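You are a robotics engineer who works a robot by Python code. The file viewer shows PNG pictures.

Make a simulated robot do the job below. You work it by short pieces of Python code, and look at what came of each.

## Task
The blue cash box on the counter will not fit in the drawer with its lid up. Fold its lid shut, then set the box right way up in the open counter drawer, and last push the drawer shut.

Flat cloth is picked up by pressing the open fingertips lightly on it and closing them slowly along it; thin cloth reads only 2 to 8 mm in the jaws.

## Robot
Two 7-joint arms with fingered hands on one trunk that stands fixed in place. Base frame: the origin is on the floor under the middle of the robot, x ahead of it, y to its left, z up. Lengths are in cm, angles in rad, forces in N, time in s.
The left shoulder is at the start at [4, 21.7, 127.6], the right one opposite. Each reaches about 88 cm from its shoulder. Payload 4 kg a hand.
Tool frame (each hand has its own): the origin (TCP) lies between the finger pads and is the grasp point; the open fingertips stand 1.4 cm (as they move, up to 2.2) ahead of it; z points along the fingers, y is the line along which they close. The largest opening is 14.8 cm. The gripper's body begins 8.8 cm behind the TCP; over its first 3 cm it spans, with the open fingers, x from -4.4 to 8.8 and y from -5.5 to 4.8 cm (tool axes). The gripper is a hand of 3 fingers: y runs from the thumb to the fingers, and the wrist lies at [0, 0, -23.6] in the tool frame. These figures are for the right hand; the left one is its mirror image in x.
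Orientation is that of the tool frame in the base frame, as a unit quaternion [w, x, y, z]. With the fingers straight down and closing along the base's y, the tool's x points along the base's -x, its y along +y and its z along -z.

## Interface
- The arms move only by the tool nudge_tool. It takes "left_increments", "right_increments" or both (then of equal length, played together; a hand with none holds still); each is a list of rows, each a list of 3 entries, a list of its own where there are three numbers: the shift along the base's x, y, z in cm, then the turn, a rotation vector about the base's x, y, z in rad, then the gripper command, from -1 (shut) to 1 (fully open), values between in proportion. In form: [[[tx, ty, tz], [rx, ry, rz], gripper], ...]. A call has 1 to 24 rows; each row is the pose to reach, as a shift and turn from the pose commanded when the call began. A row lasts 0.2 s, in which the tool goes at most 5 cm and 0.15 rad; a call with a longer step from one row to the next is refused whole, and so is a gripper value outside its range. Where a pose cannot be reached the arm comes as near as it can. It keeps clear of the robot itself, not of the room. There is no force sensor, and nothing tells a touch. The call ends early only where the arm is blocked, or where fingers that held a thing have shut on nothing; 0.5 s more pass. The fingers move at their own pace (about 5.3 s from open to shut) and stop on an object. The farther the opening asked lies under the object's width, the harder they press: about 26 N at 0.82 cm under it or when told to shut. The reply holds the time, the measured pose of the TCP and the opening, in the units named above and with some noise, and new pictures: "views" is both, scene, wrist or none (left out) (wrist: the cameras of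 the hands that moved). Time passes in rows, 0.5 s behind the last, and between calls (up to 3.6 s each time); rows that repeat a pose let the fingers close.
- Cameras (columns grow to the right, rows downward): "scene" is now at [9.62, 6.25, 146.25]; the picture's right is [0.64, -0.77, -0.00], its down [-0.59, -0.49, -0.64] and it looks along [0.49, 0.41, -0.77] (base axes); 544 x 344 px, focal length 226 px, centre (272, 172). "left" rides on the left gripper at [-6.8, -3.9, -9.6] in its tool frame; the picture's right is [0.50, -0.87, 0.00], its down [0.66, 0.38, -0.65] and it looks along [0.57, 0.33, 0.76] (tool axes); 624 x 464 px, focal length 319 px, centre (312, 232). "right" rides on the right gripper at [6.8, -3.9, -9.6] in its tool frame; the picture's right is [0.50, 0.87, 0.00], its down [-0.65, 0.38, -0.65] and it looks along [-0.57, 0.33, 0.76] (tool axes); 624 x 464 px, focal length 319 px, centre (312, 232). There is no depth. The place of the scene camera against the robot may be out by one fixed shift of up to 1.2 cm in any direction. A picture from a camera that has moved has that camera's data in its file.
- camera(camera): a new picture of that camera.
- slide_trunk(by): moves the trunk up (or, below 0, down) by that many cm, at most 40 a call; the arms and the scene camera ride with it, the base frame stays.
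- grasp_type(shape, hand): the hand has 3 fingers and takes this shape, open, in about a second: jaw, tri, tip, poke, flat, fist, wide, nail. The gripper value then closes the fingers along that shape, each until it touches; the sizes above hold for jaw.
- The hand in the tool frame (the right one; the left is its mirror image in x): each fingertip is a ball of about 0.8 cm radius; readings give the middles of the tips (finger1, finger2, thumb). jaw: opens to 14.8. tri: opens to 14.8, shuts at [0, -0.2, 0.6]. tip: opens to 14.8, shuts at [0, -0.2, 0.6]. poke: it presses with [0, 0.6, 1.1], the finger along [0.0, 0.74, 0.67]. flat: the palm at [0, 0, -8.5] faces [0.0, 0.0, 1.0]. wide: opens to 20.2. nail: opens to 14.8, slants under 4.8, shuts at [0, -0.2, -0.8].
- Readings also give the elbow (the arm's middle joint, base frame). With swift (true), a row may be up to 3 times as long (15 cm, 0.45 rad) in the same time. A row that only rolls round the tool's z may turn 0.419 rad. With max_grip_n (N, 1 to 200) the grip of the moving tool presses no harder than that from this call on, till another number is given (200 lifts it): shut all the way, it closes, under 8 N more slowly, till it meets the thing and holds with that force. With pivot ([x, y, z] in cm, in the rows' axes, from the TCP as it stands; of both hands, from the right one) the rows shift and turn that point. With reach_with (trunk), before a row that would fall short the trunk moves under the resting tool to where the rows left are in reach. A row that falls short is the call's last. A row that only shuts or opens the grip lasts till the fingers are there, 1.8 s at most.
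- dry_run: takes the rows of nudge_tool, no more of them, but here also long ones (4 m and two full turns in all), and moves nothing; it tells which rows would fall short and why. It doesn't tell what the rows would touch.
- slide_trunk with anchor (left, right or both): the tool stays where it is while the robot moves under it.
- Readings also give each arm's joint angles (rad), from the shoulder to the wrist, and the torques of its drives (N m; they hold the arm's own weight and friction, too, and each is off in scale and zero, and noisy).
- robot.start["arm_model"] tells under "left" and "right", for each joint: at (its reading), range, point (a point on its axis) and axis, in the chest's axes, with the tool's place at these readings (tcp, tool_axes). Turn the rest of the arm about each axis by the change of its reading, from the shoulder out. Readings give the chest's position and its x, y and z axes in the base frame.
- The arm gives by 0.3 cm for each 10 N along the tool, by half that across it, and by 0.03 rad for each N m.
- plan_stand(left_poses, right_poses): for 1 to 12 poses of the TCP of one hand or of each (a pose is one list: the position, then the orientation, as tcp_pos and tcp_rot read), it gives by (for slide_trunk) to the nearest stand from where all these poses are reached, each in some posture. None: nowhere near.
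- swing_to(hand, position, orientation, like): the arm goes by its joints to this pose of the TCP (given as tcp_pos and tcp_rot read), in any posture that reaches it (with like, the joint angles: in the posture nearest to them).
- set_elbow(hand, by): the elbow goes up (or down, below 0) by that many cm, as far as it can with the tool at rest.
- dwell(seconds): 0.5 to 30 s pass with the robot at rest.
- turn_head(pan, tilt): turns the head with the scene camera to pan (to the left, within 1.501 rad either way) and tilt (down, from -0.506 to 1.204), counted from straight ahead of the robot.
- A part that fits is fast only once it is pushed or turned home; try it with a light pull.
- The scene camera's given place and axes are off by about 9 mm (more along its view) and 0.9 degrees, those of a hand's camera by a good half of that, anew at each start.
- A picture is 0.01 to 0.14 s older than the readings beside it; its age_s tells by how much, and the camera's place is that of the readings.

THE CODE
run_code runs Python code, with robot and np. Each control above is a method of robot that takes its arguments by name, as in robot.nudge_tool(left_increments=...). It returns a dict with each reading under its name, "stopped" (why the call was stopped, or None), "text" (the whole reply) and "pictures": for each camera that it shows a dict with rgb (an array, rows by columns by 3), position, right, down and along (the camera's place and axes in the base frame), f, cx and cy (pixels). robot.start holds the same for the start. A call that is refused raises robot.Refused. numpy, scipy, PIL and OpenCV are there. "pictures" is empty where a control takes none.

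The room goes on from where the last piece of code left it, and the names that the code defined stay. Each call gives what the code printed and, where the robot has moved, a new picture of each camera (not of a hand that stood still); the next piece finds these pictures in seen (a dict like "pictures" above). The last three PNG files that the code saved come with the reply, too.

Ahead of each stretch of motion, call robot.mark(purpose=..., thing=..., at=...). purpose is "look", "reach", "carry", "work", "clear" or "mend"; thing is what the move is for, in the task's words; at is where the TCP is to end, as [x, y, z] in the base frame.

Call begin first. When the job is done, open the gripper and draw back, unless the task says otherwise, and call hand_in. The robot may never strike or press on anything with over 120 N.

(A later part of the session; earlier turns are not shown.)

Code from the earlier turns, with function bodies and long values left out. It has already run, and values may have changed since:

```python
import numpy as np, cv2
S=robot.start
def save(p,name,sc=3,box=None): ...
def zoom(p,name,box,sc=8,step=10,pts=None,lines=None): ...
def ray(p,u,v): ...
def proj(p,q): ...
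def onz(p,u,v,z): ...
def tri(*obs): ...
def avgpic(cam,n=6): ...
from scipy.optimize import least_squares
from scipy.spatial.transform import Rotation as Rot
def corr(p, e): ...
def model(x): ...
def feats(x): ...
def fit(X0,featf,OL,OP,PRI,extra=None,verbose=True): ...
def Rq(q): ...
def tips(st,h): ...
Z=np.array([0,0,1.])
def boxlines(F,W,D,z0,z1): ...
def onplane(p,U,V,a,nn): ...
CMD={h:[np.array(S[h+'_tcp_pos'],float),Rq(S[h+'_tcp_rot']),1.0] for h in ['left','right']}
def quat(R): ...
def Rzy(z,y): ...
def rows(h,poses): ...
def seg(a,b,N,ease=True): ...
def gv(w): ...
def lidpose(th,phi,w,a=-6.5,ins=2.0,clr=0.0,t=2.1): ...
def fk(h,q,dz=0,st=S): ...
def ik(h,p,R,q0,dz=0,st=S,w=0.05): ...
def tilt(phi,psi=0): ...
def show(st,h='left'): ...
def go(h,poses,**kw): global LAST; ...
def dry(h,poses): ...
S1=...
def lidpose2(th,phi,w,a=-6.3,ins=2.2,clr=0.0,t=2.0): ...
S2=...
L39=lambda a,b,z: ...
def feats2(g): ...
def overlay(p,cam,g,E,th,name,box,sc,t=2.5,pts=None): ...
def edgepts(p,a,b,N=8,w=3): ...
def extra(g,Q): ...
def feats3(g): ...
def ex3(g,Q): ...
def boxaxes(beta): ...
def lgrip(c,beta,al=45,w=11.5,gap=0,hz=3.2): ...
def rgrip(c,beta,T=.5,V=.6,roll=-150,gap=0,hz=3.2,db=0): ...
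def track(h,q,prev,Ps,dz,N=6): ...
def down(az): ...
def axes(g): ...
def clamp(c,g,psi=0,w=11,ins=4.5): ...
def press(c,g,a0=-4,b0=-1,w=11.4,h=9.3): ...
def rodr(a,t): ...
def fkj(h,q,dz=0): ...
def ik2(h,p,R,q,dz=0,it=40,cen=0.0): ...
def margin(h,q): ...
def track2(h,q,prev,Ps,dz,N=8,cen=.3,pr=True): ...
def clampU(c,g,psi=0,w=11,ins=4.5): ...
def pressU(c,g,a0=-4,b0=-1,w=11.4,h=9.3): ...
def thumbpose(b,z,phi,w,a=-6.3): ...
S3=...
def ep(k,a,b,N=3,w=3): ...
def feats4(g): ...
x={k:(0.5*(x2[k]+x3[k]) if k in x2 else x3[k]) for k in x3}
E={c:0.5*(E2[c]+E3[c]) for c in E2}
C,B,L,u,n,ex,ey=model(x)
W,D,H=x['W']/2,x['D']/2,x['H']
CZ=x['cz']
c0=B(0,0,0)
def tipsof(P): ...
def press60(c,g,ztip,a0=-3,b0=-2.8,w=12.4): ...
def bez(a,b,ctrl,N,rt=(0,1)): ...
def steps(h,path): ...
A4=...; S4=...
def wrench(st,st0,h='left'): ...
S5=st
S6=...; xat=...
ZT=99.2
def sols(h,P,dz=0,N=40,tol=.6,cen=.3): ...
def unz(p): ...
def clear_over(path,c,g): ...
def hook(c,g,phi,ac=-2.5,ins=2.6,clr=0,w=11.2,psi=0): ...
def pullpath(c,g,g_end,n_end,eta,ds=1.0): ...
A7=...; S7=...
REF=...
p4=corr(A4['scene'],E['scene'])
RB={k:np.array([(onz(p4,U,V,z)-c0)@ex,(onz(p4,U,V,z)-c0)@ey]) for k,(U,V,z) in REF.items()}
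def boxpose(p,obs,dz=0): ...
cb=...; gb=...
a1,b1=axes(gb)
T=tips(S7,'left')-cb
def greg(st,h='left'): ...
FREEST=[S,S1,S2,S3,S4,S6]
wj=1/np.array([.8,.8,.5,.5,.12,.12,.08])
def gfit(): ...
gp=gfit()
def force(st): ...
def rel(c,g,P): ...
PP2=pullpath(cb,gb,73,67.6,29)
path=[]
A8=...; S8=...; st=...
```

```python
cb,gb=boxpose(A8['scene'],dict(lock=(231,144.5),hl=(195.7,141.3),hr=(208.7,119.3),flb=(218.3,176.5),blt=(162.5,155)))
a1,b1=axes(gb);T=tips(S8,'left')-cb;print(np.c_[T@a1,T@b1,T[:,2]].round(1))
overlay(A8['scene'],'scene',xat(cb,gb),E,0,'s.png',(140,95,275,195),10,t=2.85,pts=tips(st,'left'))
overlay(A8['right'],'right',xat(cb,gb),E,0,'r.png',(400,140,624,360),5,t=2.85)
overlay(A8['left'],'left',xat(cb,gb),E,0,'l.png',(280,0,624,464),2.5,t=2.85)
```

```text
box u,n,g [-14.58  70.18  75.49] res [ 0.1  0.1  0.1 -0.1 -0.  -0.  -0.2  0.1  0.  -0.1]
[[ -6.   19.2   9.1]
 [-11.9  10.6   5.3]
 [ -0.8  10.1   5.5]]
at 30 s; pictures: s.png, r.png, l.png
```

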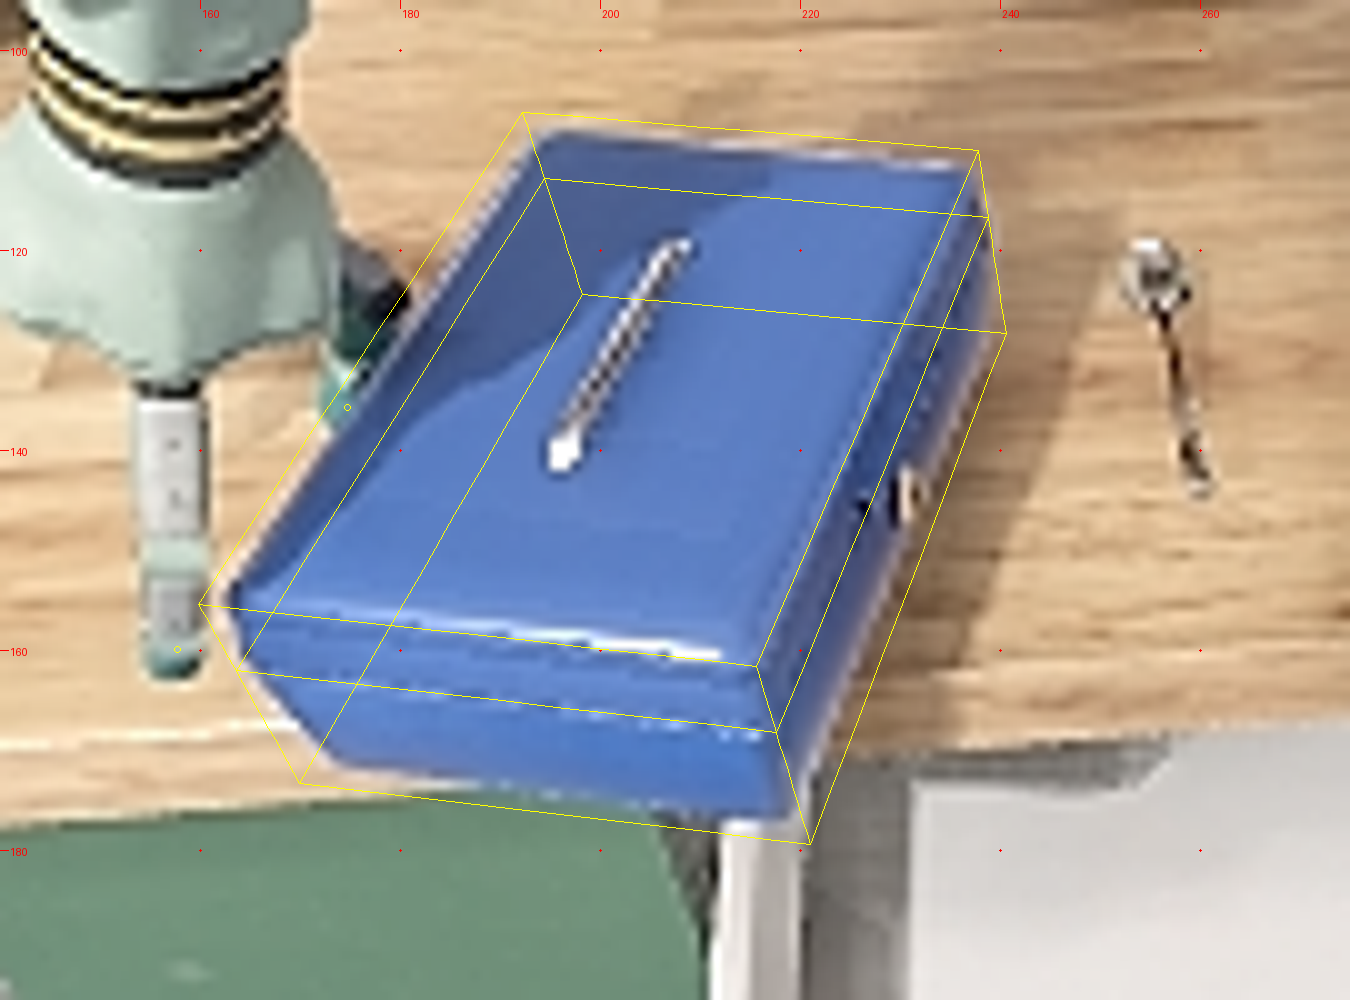

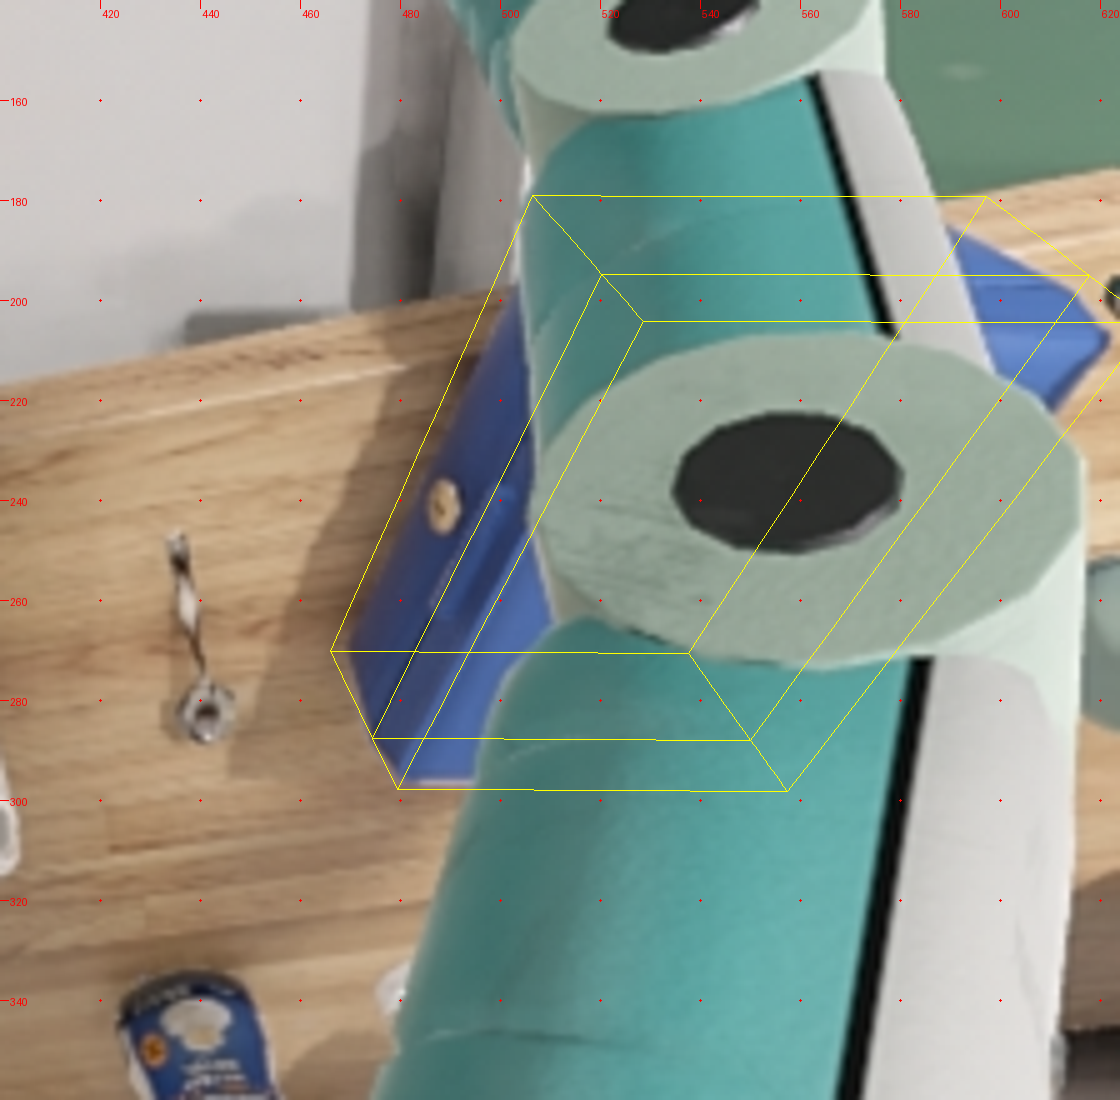

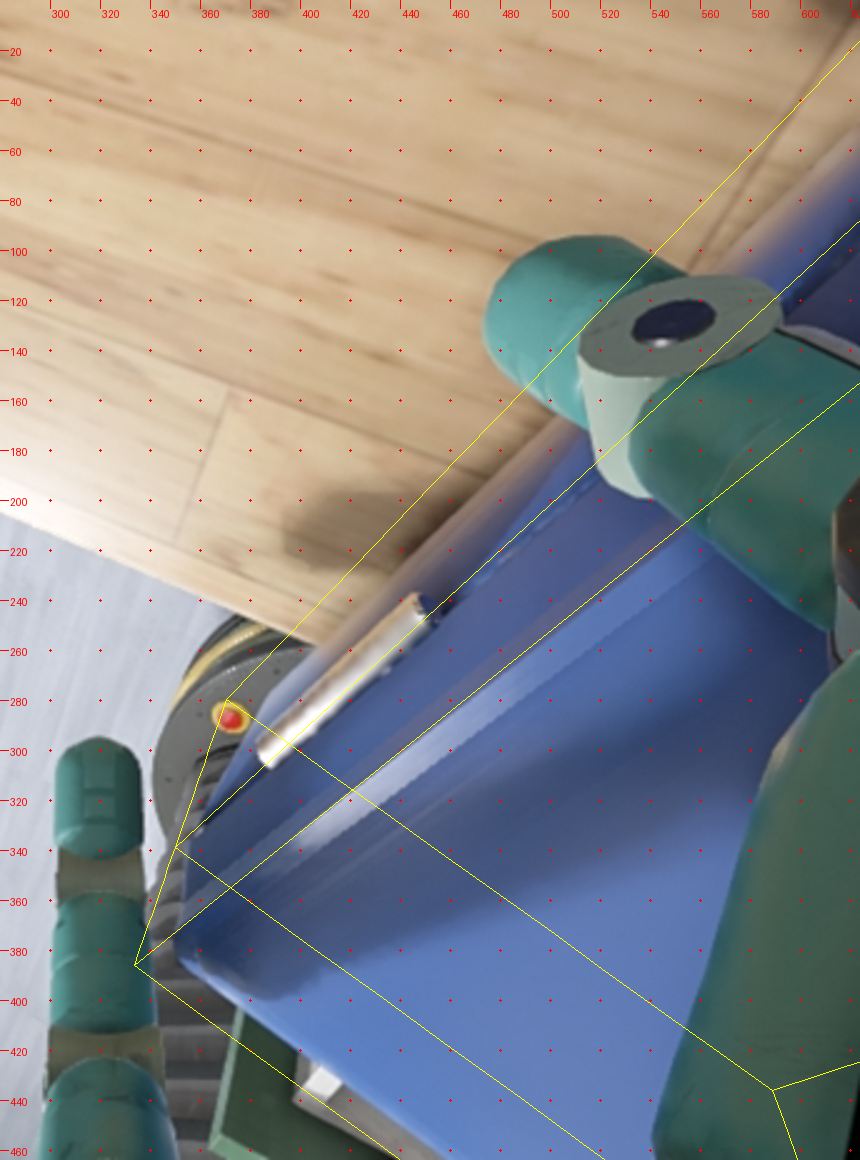

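```python
def hookend(c,g,phi,ins=3.3,clr=0,w=11.2,b0=0):
    a1,b1=axes(g);ph=np.radians(phi)
    zt=a1*np.sin(ph)-Z*np.cos(ph);f=a1*np.cos(ph)+Z*np.sin(ph)
    Ep=c+W*a1+b0*b1;Ep[2]=ZT
    M=Ep+ins*zt+(0.85+clr)*f
    return [M-0.6*zt+(w/2+.8)/2*f,Rzy(zt,-f),gv(w)]
a1,b1=axes(gb)
P1=hookend(cb,gb,21,ins=-2.6,clr=1.0);P2=hookend(cb,gb,21,clr=.7)
c1=cb-3.1*a1;g1=gb+2
P3=hookend(c1,g1,21,clr=-.55)
path=bez(CMD['left'],P1,[CMD['left'][0]+8*Z+2*b1+2*a1,P1[0]+3*Z+4*b1],12,(.15,1))+seg(P1,P2,4)+seg(P2,P3,6)
print(steps('left',path),clear_over(path,cb,gb))
if dry('left',path):
    robot.mark(purpose='work',thing='blue cash box',at=[float(v) for v in path[-1][0]])
    if min(clear_over(path[1:16],cb,gb))>0.3:
        st=go('left',path)
        A9={c:avgpic(c,3) for c in ['scene','left','right']};S9=st;print(force(st))
        overlay(A9['left'],'left',xat(c1,g1),E,0,'l.png',(0,0,624,464),2,t=2.85,pts=tips(st,'left'))
        overlay(A9['scene'],'scene',xat(c1,g1),E,0,'s.png',(140,95,275,200),10,t=2.85,pts=tips(st,'left'))
```

```text
[3.766 0.101] [-0.0, 0.9, 0.9, 1.2, 2.2, 2.9, 3.3, 3.4, 3.2, 3.0, 2.6, 2.3, 1.4, 0.9, 0.8, 0.8, 0.3, -0.5, -1.2, -1.4, -2.2, -2.7]
every row is in reach
left fingertips at the last pose, as now bent (base frame): [[45.2, 70.5, 96.4], [51.1, 61.2, 96.4], [55.7, 70.6, 99.9]]
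stopped None t 38.0
  tcp_pos [50.6, 67.29, 97.93]
  tcp_rot [-0.157, 0.861, -0.476, 0.085]
  gripper_width 11.25
  fingertips [[-5.51, 3.34, 0.59], [5.47, 3.14, 0.65], [-0.01, -6.41, 0.57]]
  joint angles [1.124, 1.29, -1.18, 1.182, -2.224, 1.372, 0.087]
  joint torques [9.42, 8.63, 4.87, 0.92, 0.17, 0.45, -0.03]
  elbow [15.92, 55.97, 122.88]
  chest [0.61, 0.32, 127.41] err [-0.1  0.  -0. ] [-0.001  0.008 -0.005]
(array([-1.83,  0.55, -1.35,  0.32,  0.37,  0.78, -0.04]), array([1.8, 4.9, 1.7]), array([-0.09,  0.36,  0.09]))
at 38 s; pictures: scene, left, l.png, s.png
```

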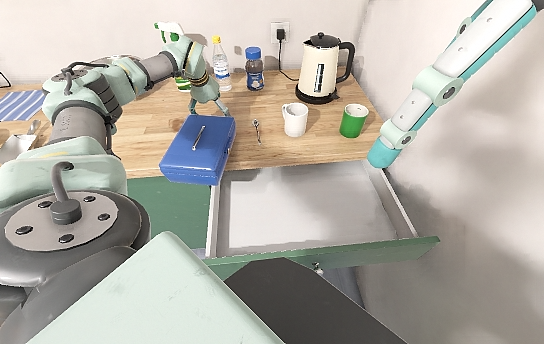

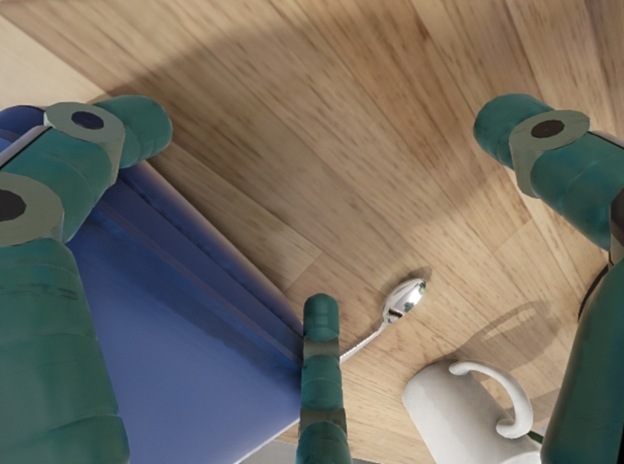

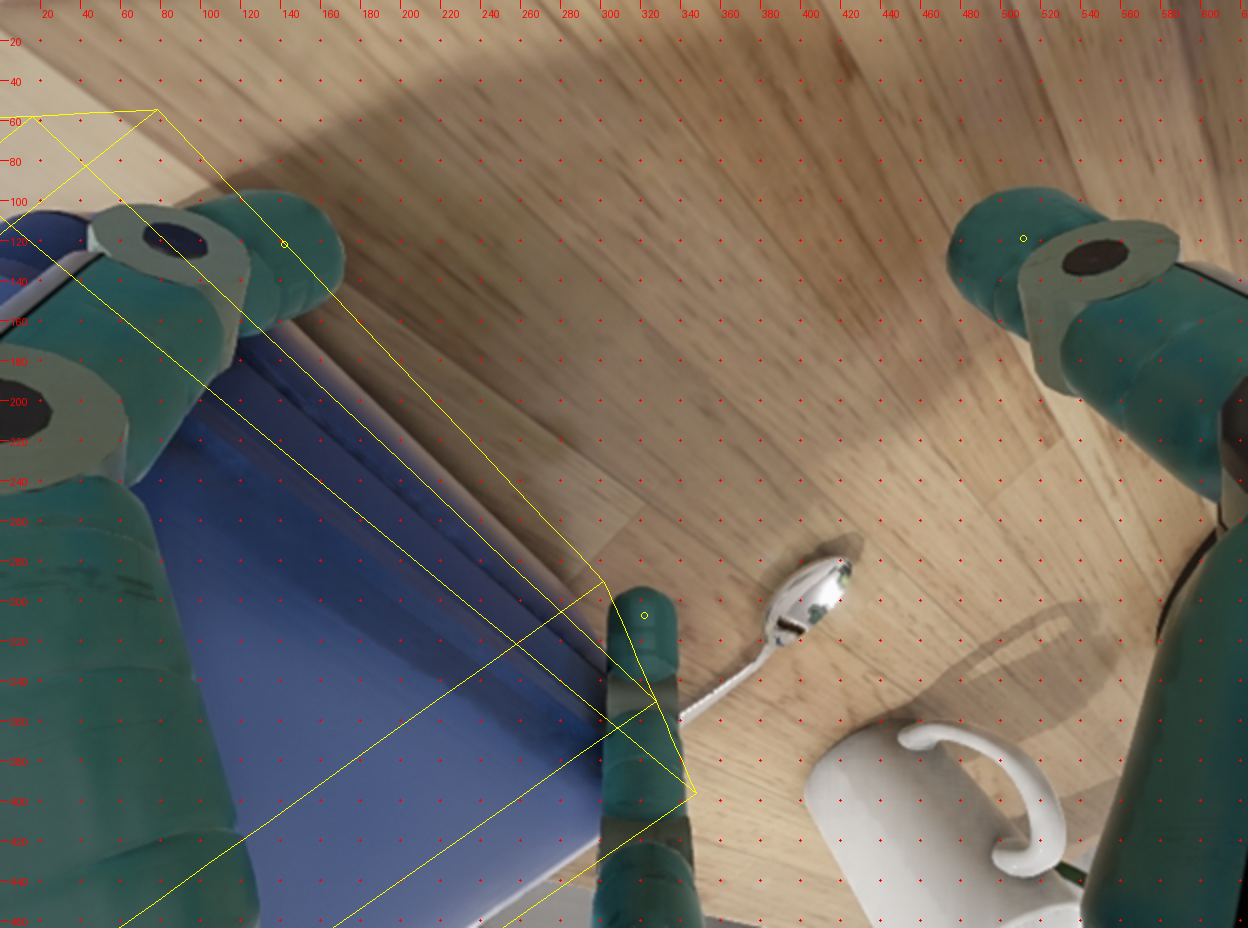

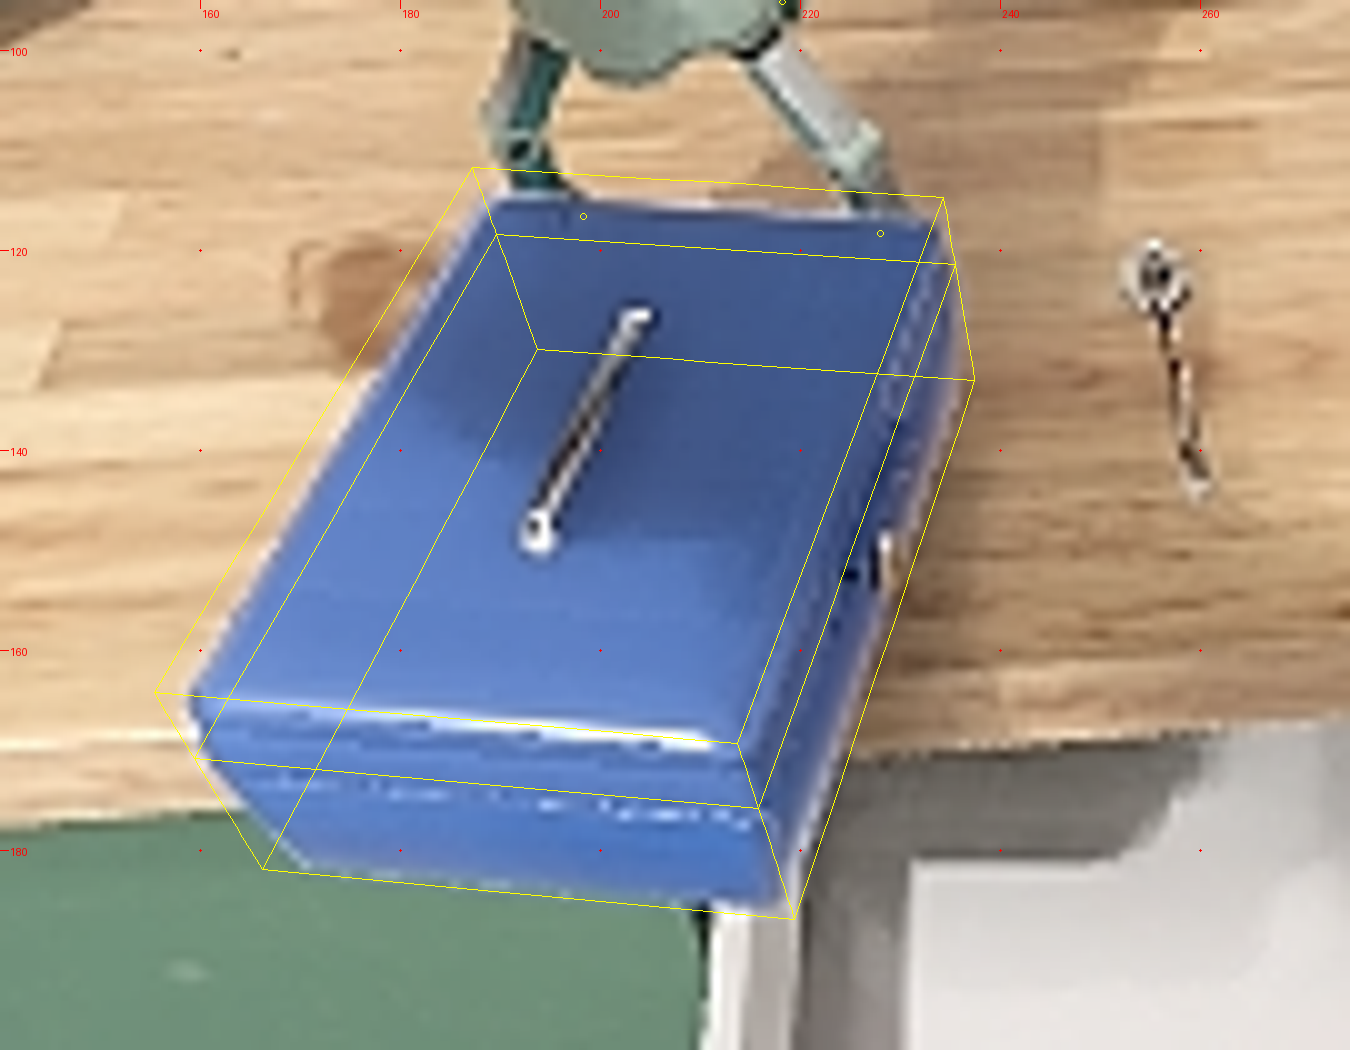

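```python
cb,gb=boxpose(A9['scene'],dict(lock=(229,151.5),hl=(193.5,149.3),hr=(204.7,126.3),flb=(217.5,185.3),blt=(158.7,165)))
a1,b1=axes(gb)
HT=ZT-CZ;print(HT)
def grasp(c,g,psi=0,w=14.8,ins=4.2,yo=None,b0=0):
    a1,b1=axes(g);ps=np.radians(psi);zt=a1*np.cos(ps)-Z*np.sin(ps);up=a1*np.sin(ps)+Z*np.cos(ps)
    r=w/2+.8
    if yo is None: yo=HT/2-r/4
    return [c+a1*W+b0*b1-zt*(2*W-ins+0.6)+up*yo,Rzy(zt,-up),gv(w)]
Pp=grasp(cb,gb,ins=-2.5);Pp[1]=Rot.from_rotvec(b1*np.radians(6))*Pp[1]
path=bez(CMD['left'],Pp,[CMD['left'][0]+11*Z+3*a1,cb+22*Z+2*a1,Pp[0]+20*Z-5*a1,Pp[0]+5*Z-3*a1],22,(.1,.95))
print(steps('left',path),clear_over(path,cb,gb))
r_=robot.dry_run(left_increments=rows('left',path));print({k:v for k,v in r_.items() if k!='pictures'})
qn=np.array(S9['left_joint angles'])
for q in sorted(sols('left',Pp,0,N=60,cen=0),key=lambda q:np.linalg.norm(q-qn)):print(q.round(2),round(margin('left',q),2),unz(fkj('left',q)[2][3]))
c2=C(27,49,75.6)
pp=path[2::3]+[path[-1]]+[grasp(cb,gb),grasp(cb+5*Z,gb),grasp(C(0,55,CZ+7),45),grasp(c2+20*Z,0),grasp(c2,0,10),grasp(c2-8*u-8*Z,0,28)]
dry('left',pp)
```

```text
box u,n,g [-15.15  66.66  77.88] res [ 0.2  0.1 -0.1 -0.1  0.2 -0.  -0.2  0.1 -0.  -0.1]
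8.35770895847351
[3.701 0.073] [0.6, 1.2, 1.3, 2.2, 3.5, 4.7, 5.6, 6.2, 6.4, 6.2, 5.6, 4.6, 3.2, 2.5, 3.0, 3.7, 4.0, 3.9, 3.4, 2.9, 2.4, 1.6]
{'stopped': None, 'text': 'left hand would fall short: row 11, 12, 13, 14, 15, 16, 17, 18, 19, 20, 21, 22 (row 11: joint 4, 5 at its end (1 is at the shoulder); short by 0.9 cm and 0.017 rad; another posture of the arm reaches the last pose; with reach_with the robot looks for a place from which the rows are in reach)\nleft fingertips at the last pose, as now bent (base frame): [[20.4, 54.2, 89.8], [26.4, 45.0, 90.0], [24.3, 50.1, 99.4]]', 'left hand would fall short': 'row 11, 12, 13, 14, 15, 16, 17, 18, 19, 20, 21, 22 (row 11: joint 4, 5 at its end (1 is at the shoulder); short by 0.9 cm and 0.017 rad; another posture of the arm reaches the last pose; with reach_with the robot looks for a place from which the rows are in reach)', 'left fingertips at the last pose, as now bent (base frame)': [[20.4, 54.2, 89.8], [26.4, 45.0, 90.0], [24.3, 50.1, 99.4]]}
[-0.74 -0.07  0.66  2.2  -2.84  0.08  0.04] 0.02 [-28.2   1.3  99.1]
[-0.68 -0.15  0.75  2.2  -2.07  0.19 -0.83] 0.25 [-24.9   0.8  97.8]
[ 0.39  1.29 -2.05  2.2   0.82  2.84  1.17] 0.02 [-34.2  45.  115.2]
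[-1.02  0.62  0.08  2.2  -1.07 -1.07 -0.82] 0.14 [-44.4  16.7 109.5]
[-0.37  1.29 -1.14  2.2   1.15  2.3   1.48] 0.32 [-39.3  40.  115.3]
[ 0.36 -0.37  2.01  2.2  -2.41  1.75 -1.95] 0.03 [ 2.7 18.5 94.3]
[-0.79  1.17 -0.58  2.2  -0.59 -1.96 -0.27] 0.32 [-42.6  34.7 114.7]
[-0.3   1.3  -1.22  2.2  -0.28 -2.34  0.06] 0.32 [-38.8  40.6 115.3]
[-0.96  0.35  0.29  2.2   1.6   0.67  1.76] 0.19 [-40.4   9.  105.7]
[ 0.39  1.29 -2.05  2.2   0.24 -2.84  0.59] 0.02 [-34.2  45.  115.2]
[ 2.36  1.97  2.55  2.2  -0.58 -1.97 -0.26] 0.02 [-42.5  34.9 114.7]
[-0.59 -0.23  0.86  2.2   1.39 -0.35  2.23] 0.17 [-21.2   0.7  96.6]
[2.36 1.97 2.55 2.2  1.27 1.97 1.59] 0.02 [-42.5  34.9 114.7]
[-0.76 -0.05  0.63  2.2   2.84  0.08  0.65] 0.02 [-29.2   1.6  99.5]
[ 0.32 -0.38  1.96  2.2   1.79 -1.68  2.26] 0.02 [ 2.2 17.3 94.1]
[ 0.69 -0.11  2.44  2.2   2.1  -2.52  2.53] 0.13 [ 4.3 31.9 98.1]
left hand would fall short: row 4, 5, 6, 7, 8, 9, 10, 11, 12, 13, 14 (row 4: joint 5 at its end (1 is at the shoulder); short by 4.7 cm and 0.105 rad; another posture of the arm reaches the last pose; with reach_with the robot looks for a place from which the rows are in reach)
left fingertips at the last pose, as now bent (base frame): [[47.3, 29.6, 76.4], [39.6, 21.7, 76.6], [46.6, 22.5, 85.0]]
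at 38 s; pictures: scene
```

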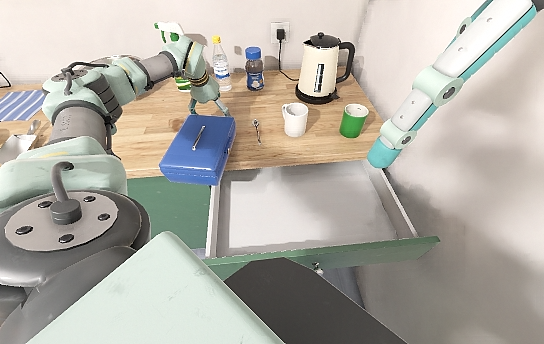

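```python
Plift=[CMD['left'][0]+14*Z-6*a1,Rot.from_rotvec(-b1*np.radians(22))*CMD['left'][1],1.0]
ql,e=ik2('left',Plift[0],Plift[1],qn);print('lift',ql.round(2),e,unz(Plift[0]))
def high(a,z,pitch,g=None):
    a2,b2=axes(gb if g is None else g);ps=np.radians(pitch);zt=a2*np.cos(ps)-Z*np.sin(ps);p=cb+a*a1;p[2]=z
    return [p,Rzy(zt,-Z),1.0]
for a_,z_,pi_,g_ in [(-3,112,0,None),(-3,112,10,None),(-8,112,5,60),(-10,112,10,50),(-10,112,20,40),(0,112,20,40)]:
    Pe=high(a_,z_,pi_,g_)
    qe,e=ik2('left',Pe[0],Pe[1],[0,1.3,-1.1,2.2,-.8,-1.9,0],it=100,cen=.3)
    tr=np.array([fkj('left',ql+(qe-ql)*t)[0] for t in np.linspace(0,1,11)])
    print((a_,z_,pi_,g_),qe.round(2),round(e,2),round(margin('left',qe),2),unz(fkj('left',qe)[2][3]),'dev',np.linalg.norm(tr-np.linspace(tr[0],tr[-1],11),axis=1).max().round(1),'zmin',tr[:,2].min().round(1))
    track2('left',qe,Pe,[high(-17,103,6,70),Pp,grasp(cb,gb),grasp(cb+5*Z,gb),grasp(C(5,58,CZ+8),40),grasp(c2+20*Z,0),grasp(c2,0,10),grasp(c2-8*u-8*Z,0,28)],0,pr=(g_==50))
```

```text
lift [ 1.11  1.65 -1.1   1.86 -2.46  1.26  0.58] 0.0001226624954622774 [-13.   77.6 111.9]
(-3, 112, 0, None) [-0.11  1.84 -1.03  2.45 -0.05 -2.09  0.02] 0.0 0.06 [-36.2  45.2 134.8] dev 20.3 zmin 108.0
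(-3, 112, 10, None) [-0.1   1.99 -1.01  2.49 -0.   -1.85 -0.03] 1.07 0.02 [-34.9  44.5 139.9] dev 19.0 zmin 108.1
(-8, 112, 5, 60) [-0.23  2.03 -1.31  2.43 -0.53 -2.    0.28] 0.0 0.08 [-33.9  45.  140.7] dev 16.7 zmin 104.0
(-10, 112, 10, 50) [-0.25  2.12 -1.42  2.37 -0.79 -1.89  0.37] 0.0 0.15 [-32.5  44.5 143.5] dev 15.0 zmin 101.9
   [ 0.01  1.59 -1.71  2.47 -0.34 -2.47  0.18] err 0.0 marg 0.04 elbow unz [-39.  44. 125.]
   [-0.42  1.28 -1.08  2.2  -0.34 -2.27 -0.01] err 0.0 marg 0.06 elbow unz [-40.  40. 115.]
   [-0.41  1.26 -0.88  2.03 -0.46 -2.03 -0.11] err 0.0 marg 0.33 elbow unz [-39.  40. 114.]
   [-0.49  1.38 -0.81  2.2  -0.35 -2.13 -0.08] err 0.0 marg 0.31 elbow unz [-39.  42. 119.]
   [-0.18  1.47 -1.05  2.27 -1.   -1.47 -0.38] err 0.0 marg 0.24 elbow unz [-38.  44. 121.]
   [ 0.5   1.15 -1.26  1.87 -1.99 -0.59  0.08] err 0.0 marg 0.26 elbow unz [-29.  47. 113.]
   [ 0.61  0.91 -1.63  1.43 -1.95 -0.77  0.16] err 0.0 marg 0.67 elbow unz [-22.  47. 107.]
   [ 0.66  1.07 -1.65  1.65 -1.86 -0.36 -0.14] err 0.0 marg 0.87 elbow unz [-26.  48. 112.]
(-10, 112, 20, 40) [-0.26  2.26 -1.42  2.27 -1.07 -1.63  0.46] 0.0 0.24 [-29.8  43.6 147.6] dev 12.1 zmin 101.5
(0, 112, 20, 40) [-0.16  2.2  -1.17  2.01 -1.19 -1.22  0.52] 0.0 0.37 [-31.7  43.2 146.4] dev 8.0 zmin 104.6
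at 38 s; pictures: none, as the robot has not moved
```

```python
Plift=[CMD['left'][0]+13*Z+0*a1,Rot.from_rotvec(-b1*np.radians(25))*CMD['left'][1],1.0]
ql,e=ik2('left',Plift[0],Plift[1],qn);print('lift',ql.round(2),e,unz(Plift[0]))
best=[]
for a_ in (4,-2,-8):
 for b_ in (0,8):
  for z_ in (111,116):
   for pi_ in (10,25,40):
    for g_ in (25,40,55):
        Pe=high(a_,z_,pi_,g_);Pe[0]=Pe[0]+b_*b1
        for seed in ([0,2,-1.1,2.1,-1,-1.3,.4],[1,1.9,-2,2.1,-1,-1.5,.4]):
            qe,e=ik2('left',Pe[0],Pe[1],seed,it=60,cen=.3)
            if e>.1 or qe[5]>-1 or margin('left',qe)<.2:continue
            tr=np.array([fkj('left',ql+(qe-ql)*t)[0] for t in np.linspace(0,1,9)])
            ln_=np.linalg.norm(np.diff(tr,axis=0),axis=1).sum()+np.linalg.norm(Pe[0]-Pp[0])
            if tr[:,2].min()>108:best.append((round(ln_,1),(a_,b_,z_,pi_,g_),qe.round(2),round(tr[:,2].min(),1),unz(fkj('left',qe)[2][3])))
for b_ in sorted(best,key=lambda t:t[0])[:14]:print(b_)
```

```text
lift [ 1.12  1.53 -1.1   1.64 -2.48  1.16  0.53] 0.0033438070475580186 [-11.7  83.4 110.9]
(np.float64(43.2), (4, 0, 111, 10, 25), array([ 0.57,  1.86, -1.41,  1.58, -1.99, -1.03,  0.94]), np.float64(108.2), array([-40.5,  41. , 134.2]))
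(np.float64(46.3), (4, 0, 116, 10, 25), array([ 0.51,  1.95, -1.29,  1.63, -2.02, -1.01,  1.02]), np.float64(110.2), array([-40.5,  39.6, 137.6]))
(np.float64(48.5), (4, 8, 111, 10, 25), array([ 0.62,  1.83, -1.55,  1.29, -1.98, -1.34,  1.19]), np.float64(108.3), array([-40.7,  41.1, 132.9]))
(np.float64(48.5), (-2, 0, 116, 10, 25), array([ 0.55,  2.07, -1.45,  1.83, -1.9 , -1.07,  0.86]), np.float64(109.1), array([-41.5,  36.6, 140.6]))
(np.float64(48.8), (4, 8, 111, 25, 25), array([ 0.3 ,  1.95, -1.27,  1.37, -2.17, -1.15,  1.26]), np.float64(108.6), array([-38.9,  41.4, 138.2]))
(np.float64(50.7), (4, 8, 111, 40, 25), array([-0.03,  2.09, -1.06,  1.41, -2.25, -1.05,  1.36]), np.float64(108.5), array([-34.5,  43. , 143.4]))
(np.float64(52.4), (4, 8, 116, 10, 25), array([ 0.56,  1.92, -1.43,  1.34, -2.02, -1.31,  1.27]), np.float64(110.2), array([-41. ,  39.7, 136.2]))
(np.float64(52.5), (-2, 8, 116, 10, 25), array([ 0.6 ,  2.05, -1.59,  1.55, -1.93, -1.35,  1.12]), np.float64(109.2), array([-42.1,  36.4, 139.3]))
(np.float64(53.8), (4, 8, 116, 25, 25), array([ 0.25,  2.04, -1.21,  1.39, -2.15, -1.19,  1.35]), np.float64(110.0), array([-38.2,  40.3, 141.6]))
(np.float64(53.8), (-2, 8, 116, 25, 25), array([ 0.34,  2.16, -1.4 ,  1.6 , -2.06, -1.2 ,  1.19]), np.float64(109.2), array([-39.1,  36.9, 144.6]))
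(np.float64(56.0), (-2, 8, 116, 40, 25), array([ 0.09,  2.29, -1.25,  1.63, -2.15, -1.11,  1.28]), np.float64(109.0), array([-34. ,  38.4, 149.4]))
(np.float64(56.6), (-8, 8, 116, 25, 25), array([ 0.39,  2.26, -1.55,  1.77, -2.01, -1.24,  1.05]), np.float64(108.0), array([-39.4,  33.8, 147.1]))
(np.float64(56.8), (4, 8, 116, 40, 25), array([-0.03,  2.18, -1.07,  1.4 , -2.21, -1.14,  1.45]), np.float64(109.6), array([-33.3,  41.8, 146.5]))
(np.float64(57.4), (4, 0, 116, 40, 25), array([-0.27,  2.36, -0.98,  1.65, -1.88, -1.06,  1.2 ]), np.float64(108.5), array([-26.3,  43.3, 150.5]))
at 38 s; pictures: none, as the robot has not moved
```

```python
Plift=[CMD['left'][0]+15*Z-1*a1,Rot.from_rotvec(-b1*np.radians(25))*CMD['left'][1],1.0]
path=bez(CMD['left'],Plift,[CMD['left'][0]+5*Z+2.5*a1],8,(.15,1))
print(steps('left',path),clear_over(path,cb,gb))
Pg=grasp(cb,gb)
if dry('left',path):
    robot.mark(purpose='reach',thing='blue cash box',at=[float(v) for v in Pg[0]])
    st=go('left',path)
    ql=np.array(st['left_joint angles'])
    Pe=high(0,114,10,28)
    qe,e=ik2('left',Pe[0],Pe[1],[0.55,2.0,-1.45,1.75,-1.9,-1.07,.86],it=60,cen=.3)
    tr=np.array([fkj('left',ql+(qe-ql)*t)[0] for t in np.linspace(0,1,9)]);print(qe.round(2),e,[unz(t).tolist() for t in tr])
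    if tr[:,2].min()>108.5:
        st=robot.swing_to(hand='left',position=[float(v) for v in Pe[0]],orientation=[float(v) for v in quat(Pe[1])],like=[float(v) for v in qe])
        CMD['left']=Pe;LAST=st;show(st)
```

```text
[2.516 0.079] [0.5, 1.4, 2.0, 3.0, 4.5, 6.4, 8.2, 9.6]
every row is in reach
left fingertips at the last pose, as now bent (base frame): [[45.1, 70.4, 110.3], [51.2, 61.2, 110.4], [53.8, 69.4, 117.3]]
stopped None t 40.2
  tcp_pos [49.58, 66.8, 112.94]
  tcp_rot [-0.342, 0.809, -0.441, 0.185]
  gripper_width 14.61
  fingertips [[-7.12, 4.03, 0.65], [7.21, 4.15, 0.47], [-0.01, -8.19, 0.65]]
  joint angles [1.148, 1.567, -1.075, 1.703, -2.477, 1.239, 0.501]
  joint torques [7.64, 8.12, 7.47, 0.58, -0.46, -0.6, 0.03]
  elbow [7.16, 58.24, 127.62]
  chest [0.46, 0.25, 127.47] err [-0.28  0.05  0.01] [-0.003  0.003  0.006]
[ 0.53  2.01 -1.44  1.8  -1.83 -1.02  0.78] 5.2662964803505995e-06 [[-12.4, 82.0, 113.5], [-12.2, 82.1, 111.8], [-12.0, 81.4, 110.5], [-11.9, 80.0, 109.6], [-12.0, 78.0, 109.3], [-12.3, 75.6, 109.6], [-13.0, 72.9, 110.5], [-14.0, 69.9, 112.0], [-15.1, 66.7, 114.0]]
stopped None t 44.0
  tcp_pos [36.4, 57.76, 114.08]
  tcp_rot [0.383, -0.457, 0.614, -0.517]
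  gripper_width 14.62
  fingertips [[-7.12, 4.03, 0.65], [7.21, 4.08, 0.64], [-0.01, -8.19, 0.65]]
  joint angles [0.517, 2.026, -1.438, 1.822, -1.81, -1.033, 0.764]
  joint torques [1.01, 16.7, 4.38, -1.03, 0.23, -0.69, -0.01]
  elbow [-2.32, 55.75, 139.53]
  chest [0.29, 0.28, 127.54] err [-0.03 -0.08  0.08] [-0.003 -0.001  0.004]
at 44 s; pictures: scene, left
```

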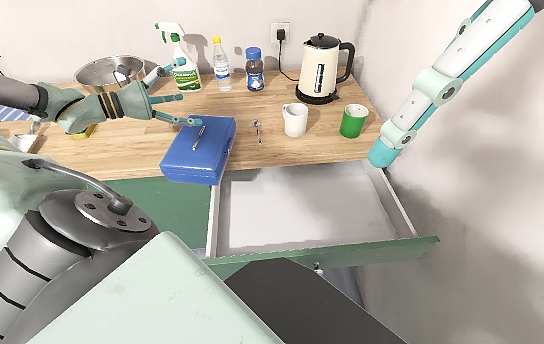

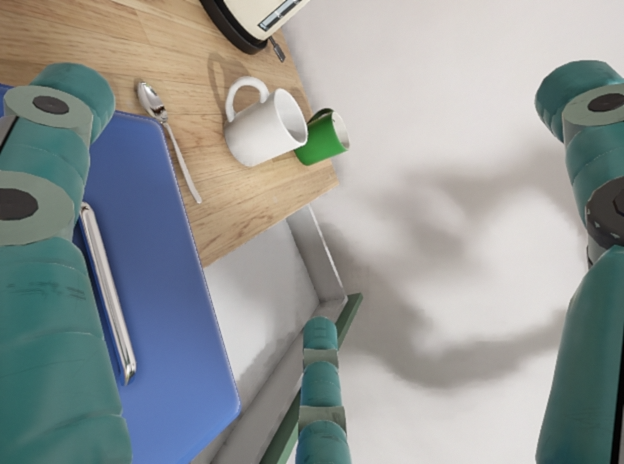

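```python
A10={c:avgpic(c,3) for c in ['scene','left']};S10=st;FREEST.append(st)
def handsph(P):
    r=(P[2]+1)/2*14.8/2+.8;r=max(r,6.4) if HOLD else r;pts=[];rad=[]
    for an in (30,150,270):
        d=np.array([np.cos(np.radians(an)),np.sin(np.radians(an)),0])
        pts+=[d*r+[0,0,.6],d*(r+6.5)/2+[0,0,-2],d*6.5+[0,0,-4.6],d*3.9+[0,0,-9]];rad+=[.8,.9,1.05,1.1]
    pts+=[[-7.3,-4.2,-10.3],[0,0,-12],[0,0,-17],[0,0,-23.6]];rad+=[2.3,4.9,4.2,5.8]
    return P[0]+P[1].apply(np.array(pts)),np.array(rad)
HOLD=False
def obst(dn=0):
    g=x;return dict(counter=((-200,g['cn'],CZ-g['ct']),(55,125,CZ)),cab=((-200,g['cn']+1,0),(g['sL']-1,125,CZ)),front=((g['uL'],g['nF']+dn,g['zFb']),(g['uR'],g['nF']+g['tF']+dn,g['zF'])),
      fin=((g['sL'],g['nF']+dn,g['zFb']),(g['sR'],g['nI']+dn,g['zS'])),sl=((g['sL']-1,g['nF']+dn,g['zFb']),(g['sL']+g['st'],90,g['zS'])),sr=((g['sR']-g['st'],g['nF']+dn,g['zFb']),(g['sR'],90,g['zS'])),floor=((g['sL'],g['nF']+dn,g['zFb']),(g['sR'],90,g['zD'])),wall=((52,-100,0),(80,200,250)))
def clr_room(pts,rad,dn=0):
    T=np.c_[pts@u,pts@n,pts[:,2]];best=(99,'',0)
    for k,(lo,hi) in obst(dn).items():
        q=np.maximum(np.array(lo)-T,T-np.array(hi));dd=np.linalg.norm(np.maximum(q,0),axis=1)+np.minimum(q.max(1),0)-rad
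        if dd.min()<best[0]:best=(round(float(dd.min()),1),k,int(dd.argmin()))
    return best
Pp=grasp(cb,gb,ins=-2.2);Pp[1]=Rot.from_rotvec(b1*np.radians(4))*Pp[1]
path=bez(CMD['left'],Pp,[CMD['left'][0]-9*a1-6*Z+2*b1,Pp[0]+12*Z-7*a1+3*b1,Pp[0]+1*Z-5*a1],18,(.15,1))
print(steps('left',path),clear_over(path,cb,gb));print([clr_room(*handsph(P)) for P in path])
ok=dry('left',path)
if ok and min(clear_over(path,cb,gb))>1.2 and min(clr_room(*handsph(P))[0] for P in path)>1.5:
    st=go('left',path)
    A11={c:avgpic(c,3) for c in ['scene','left','right']};S11=st;print(force(st))
    overlay(A11['left'],'left',xat(cb,gb),E,0,'l.png',(0,0,624,464),2,t=3.0,pts=tips(st,'left'))
    overlay(A11['scene'],'scene',xat(cb,gb),E,0,'s.png',(110,95,275,260),7,t=3.0,pts=tips(st,'left'))
```

```text
[2.622 0.071] [9.1, 8.1, 7.1, 6.0, 4.7, 3.4, 1.9, 0.3, -0.2, 1.3, 2.3, 3.0, 3.2, 3.2, 3.0, 2.8, 2.2, 1.7]
[(17.5, 'cab', 4), (16.5, 'counter', 4), (15.5, 'counter', 4), (14.4, 'cab', 4), (13.1, 'counter', 4), (11.9, 'counter', 4), (10.9, 'counter', 4), (10.3, 'counter', 4), (10.0, 'counter', 4), (10.0, 'counter', 4), (10.1, 'counter', 4), (9.6, 'sl', 0), (8.1, 'sl', 0), (7.0, 'sl', 0), (6.1, 'sl', 0), (5.5, 'sl', 0), (5.2, 'sl', 0), (4.9, 'front', 15)]
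every row is in reach
left fingertips at the last pose, as now bent (base frame): [[20.1, 55.7, 88.8], [27.8, 43.7, 88.8], [24.6, 50.2, 101.1]]
at 44 s; pictures: scene
```

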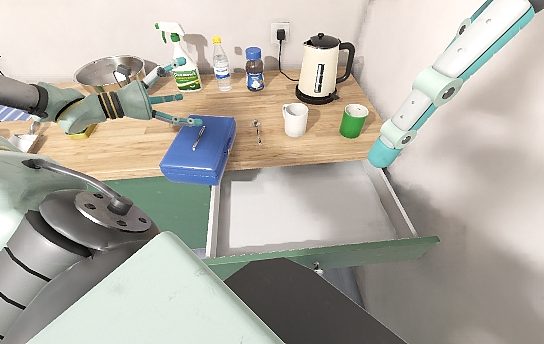

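```python
path=bez(CMD['left'],Pp,[CMD['left'][0]-13*a1-3*Z+1*b1,Pp[0]+14*Z-9*a1+3*b1,Pp[0]+1*Z-5*a1],18,(.1,1))
print(steps('left',path),clear_over(path,cb,gb));print(min(clr_room(*handsph(P)) for P in path))
ok=dry('left',path)
if ok and min(clear_over(path,cb,gb))>1.5 and min(clr_room(*handsph(P))[0] for P in path)>1.5:
    st=go('left',path)
    A11={c:avgpic(c,3) for c in ['scene','left','right']};S11=st;print(force(st))
    overlay(A11['left'],'left',xat(cb,gb),E,0,'l.png',(0,0,624,464),2,t=3.0,pts=tips(st,'left'))
    overlay(A11['scene'],'scene',xat(cb,gb),E,0,'s.png',(110,95,275,260),7,t=3.0,pts=tips(st,'left'))
```

```text
[2.686 0.067] [9.4, 8.9, 8.2, 7.4, 6.4, 5.2, 3.7, 2.2, 1.9, 2.9, 3.6, 3.9, 3.9, 3.6, 3.1, 2.8, 2.2, 1.7]
(4.9, 'front', 15)
every row is in reach
left fingertips at the last pose, as now bent (base frame): [[20.1, 55.7, 88.8], [27.8, 43.7, 88.8], [24.6, 50.2, 101.1]]
stopped None t 48.1
  tcp_pos [23.55, 49.48, 93.04]
  tcp_rot [-0.598, 0.642, -0.351, 0.327]
  gripper_width 14.62
  fingertips [[-7.12, 4.03, 0.65], [7.04, 4.13, 0.6], [-0.01, -8.19, 0.65]]
  joint angles [0.168, 1.297, -1.787, 2.18, 0.045, -2.709, 0.421]
  joint torques [0.74, 13.04, 0.6, 2.94, -0.64, -0.65, -0.05]
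  elbow [5.31, 55.89, 114.77]
  chest [0.34, 0.26, 127.36] err [-0.11 -0.1   0.07] [-0.001  0.001 -0.004]
(array([-0.28, -0.66,  0.14, -0.18, -0.06,  0.07, -0.07]), array([-1.2, -0.3,  1.9]), array([-0.13,  0.1 ,  0.12]))
at 48 s; pictures: scene, left, l.png, s.png
```

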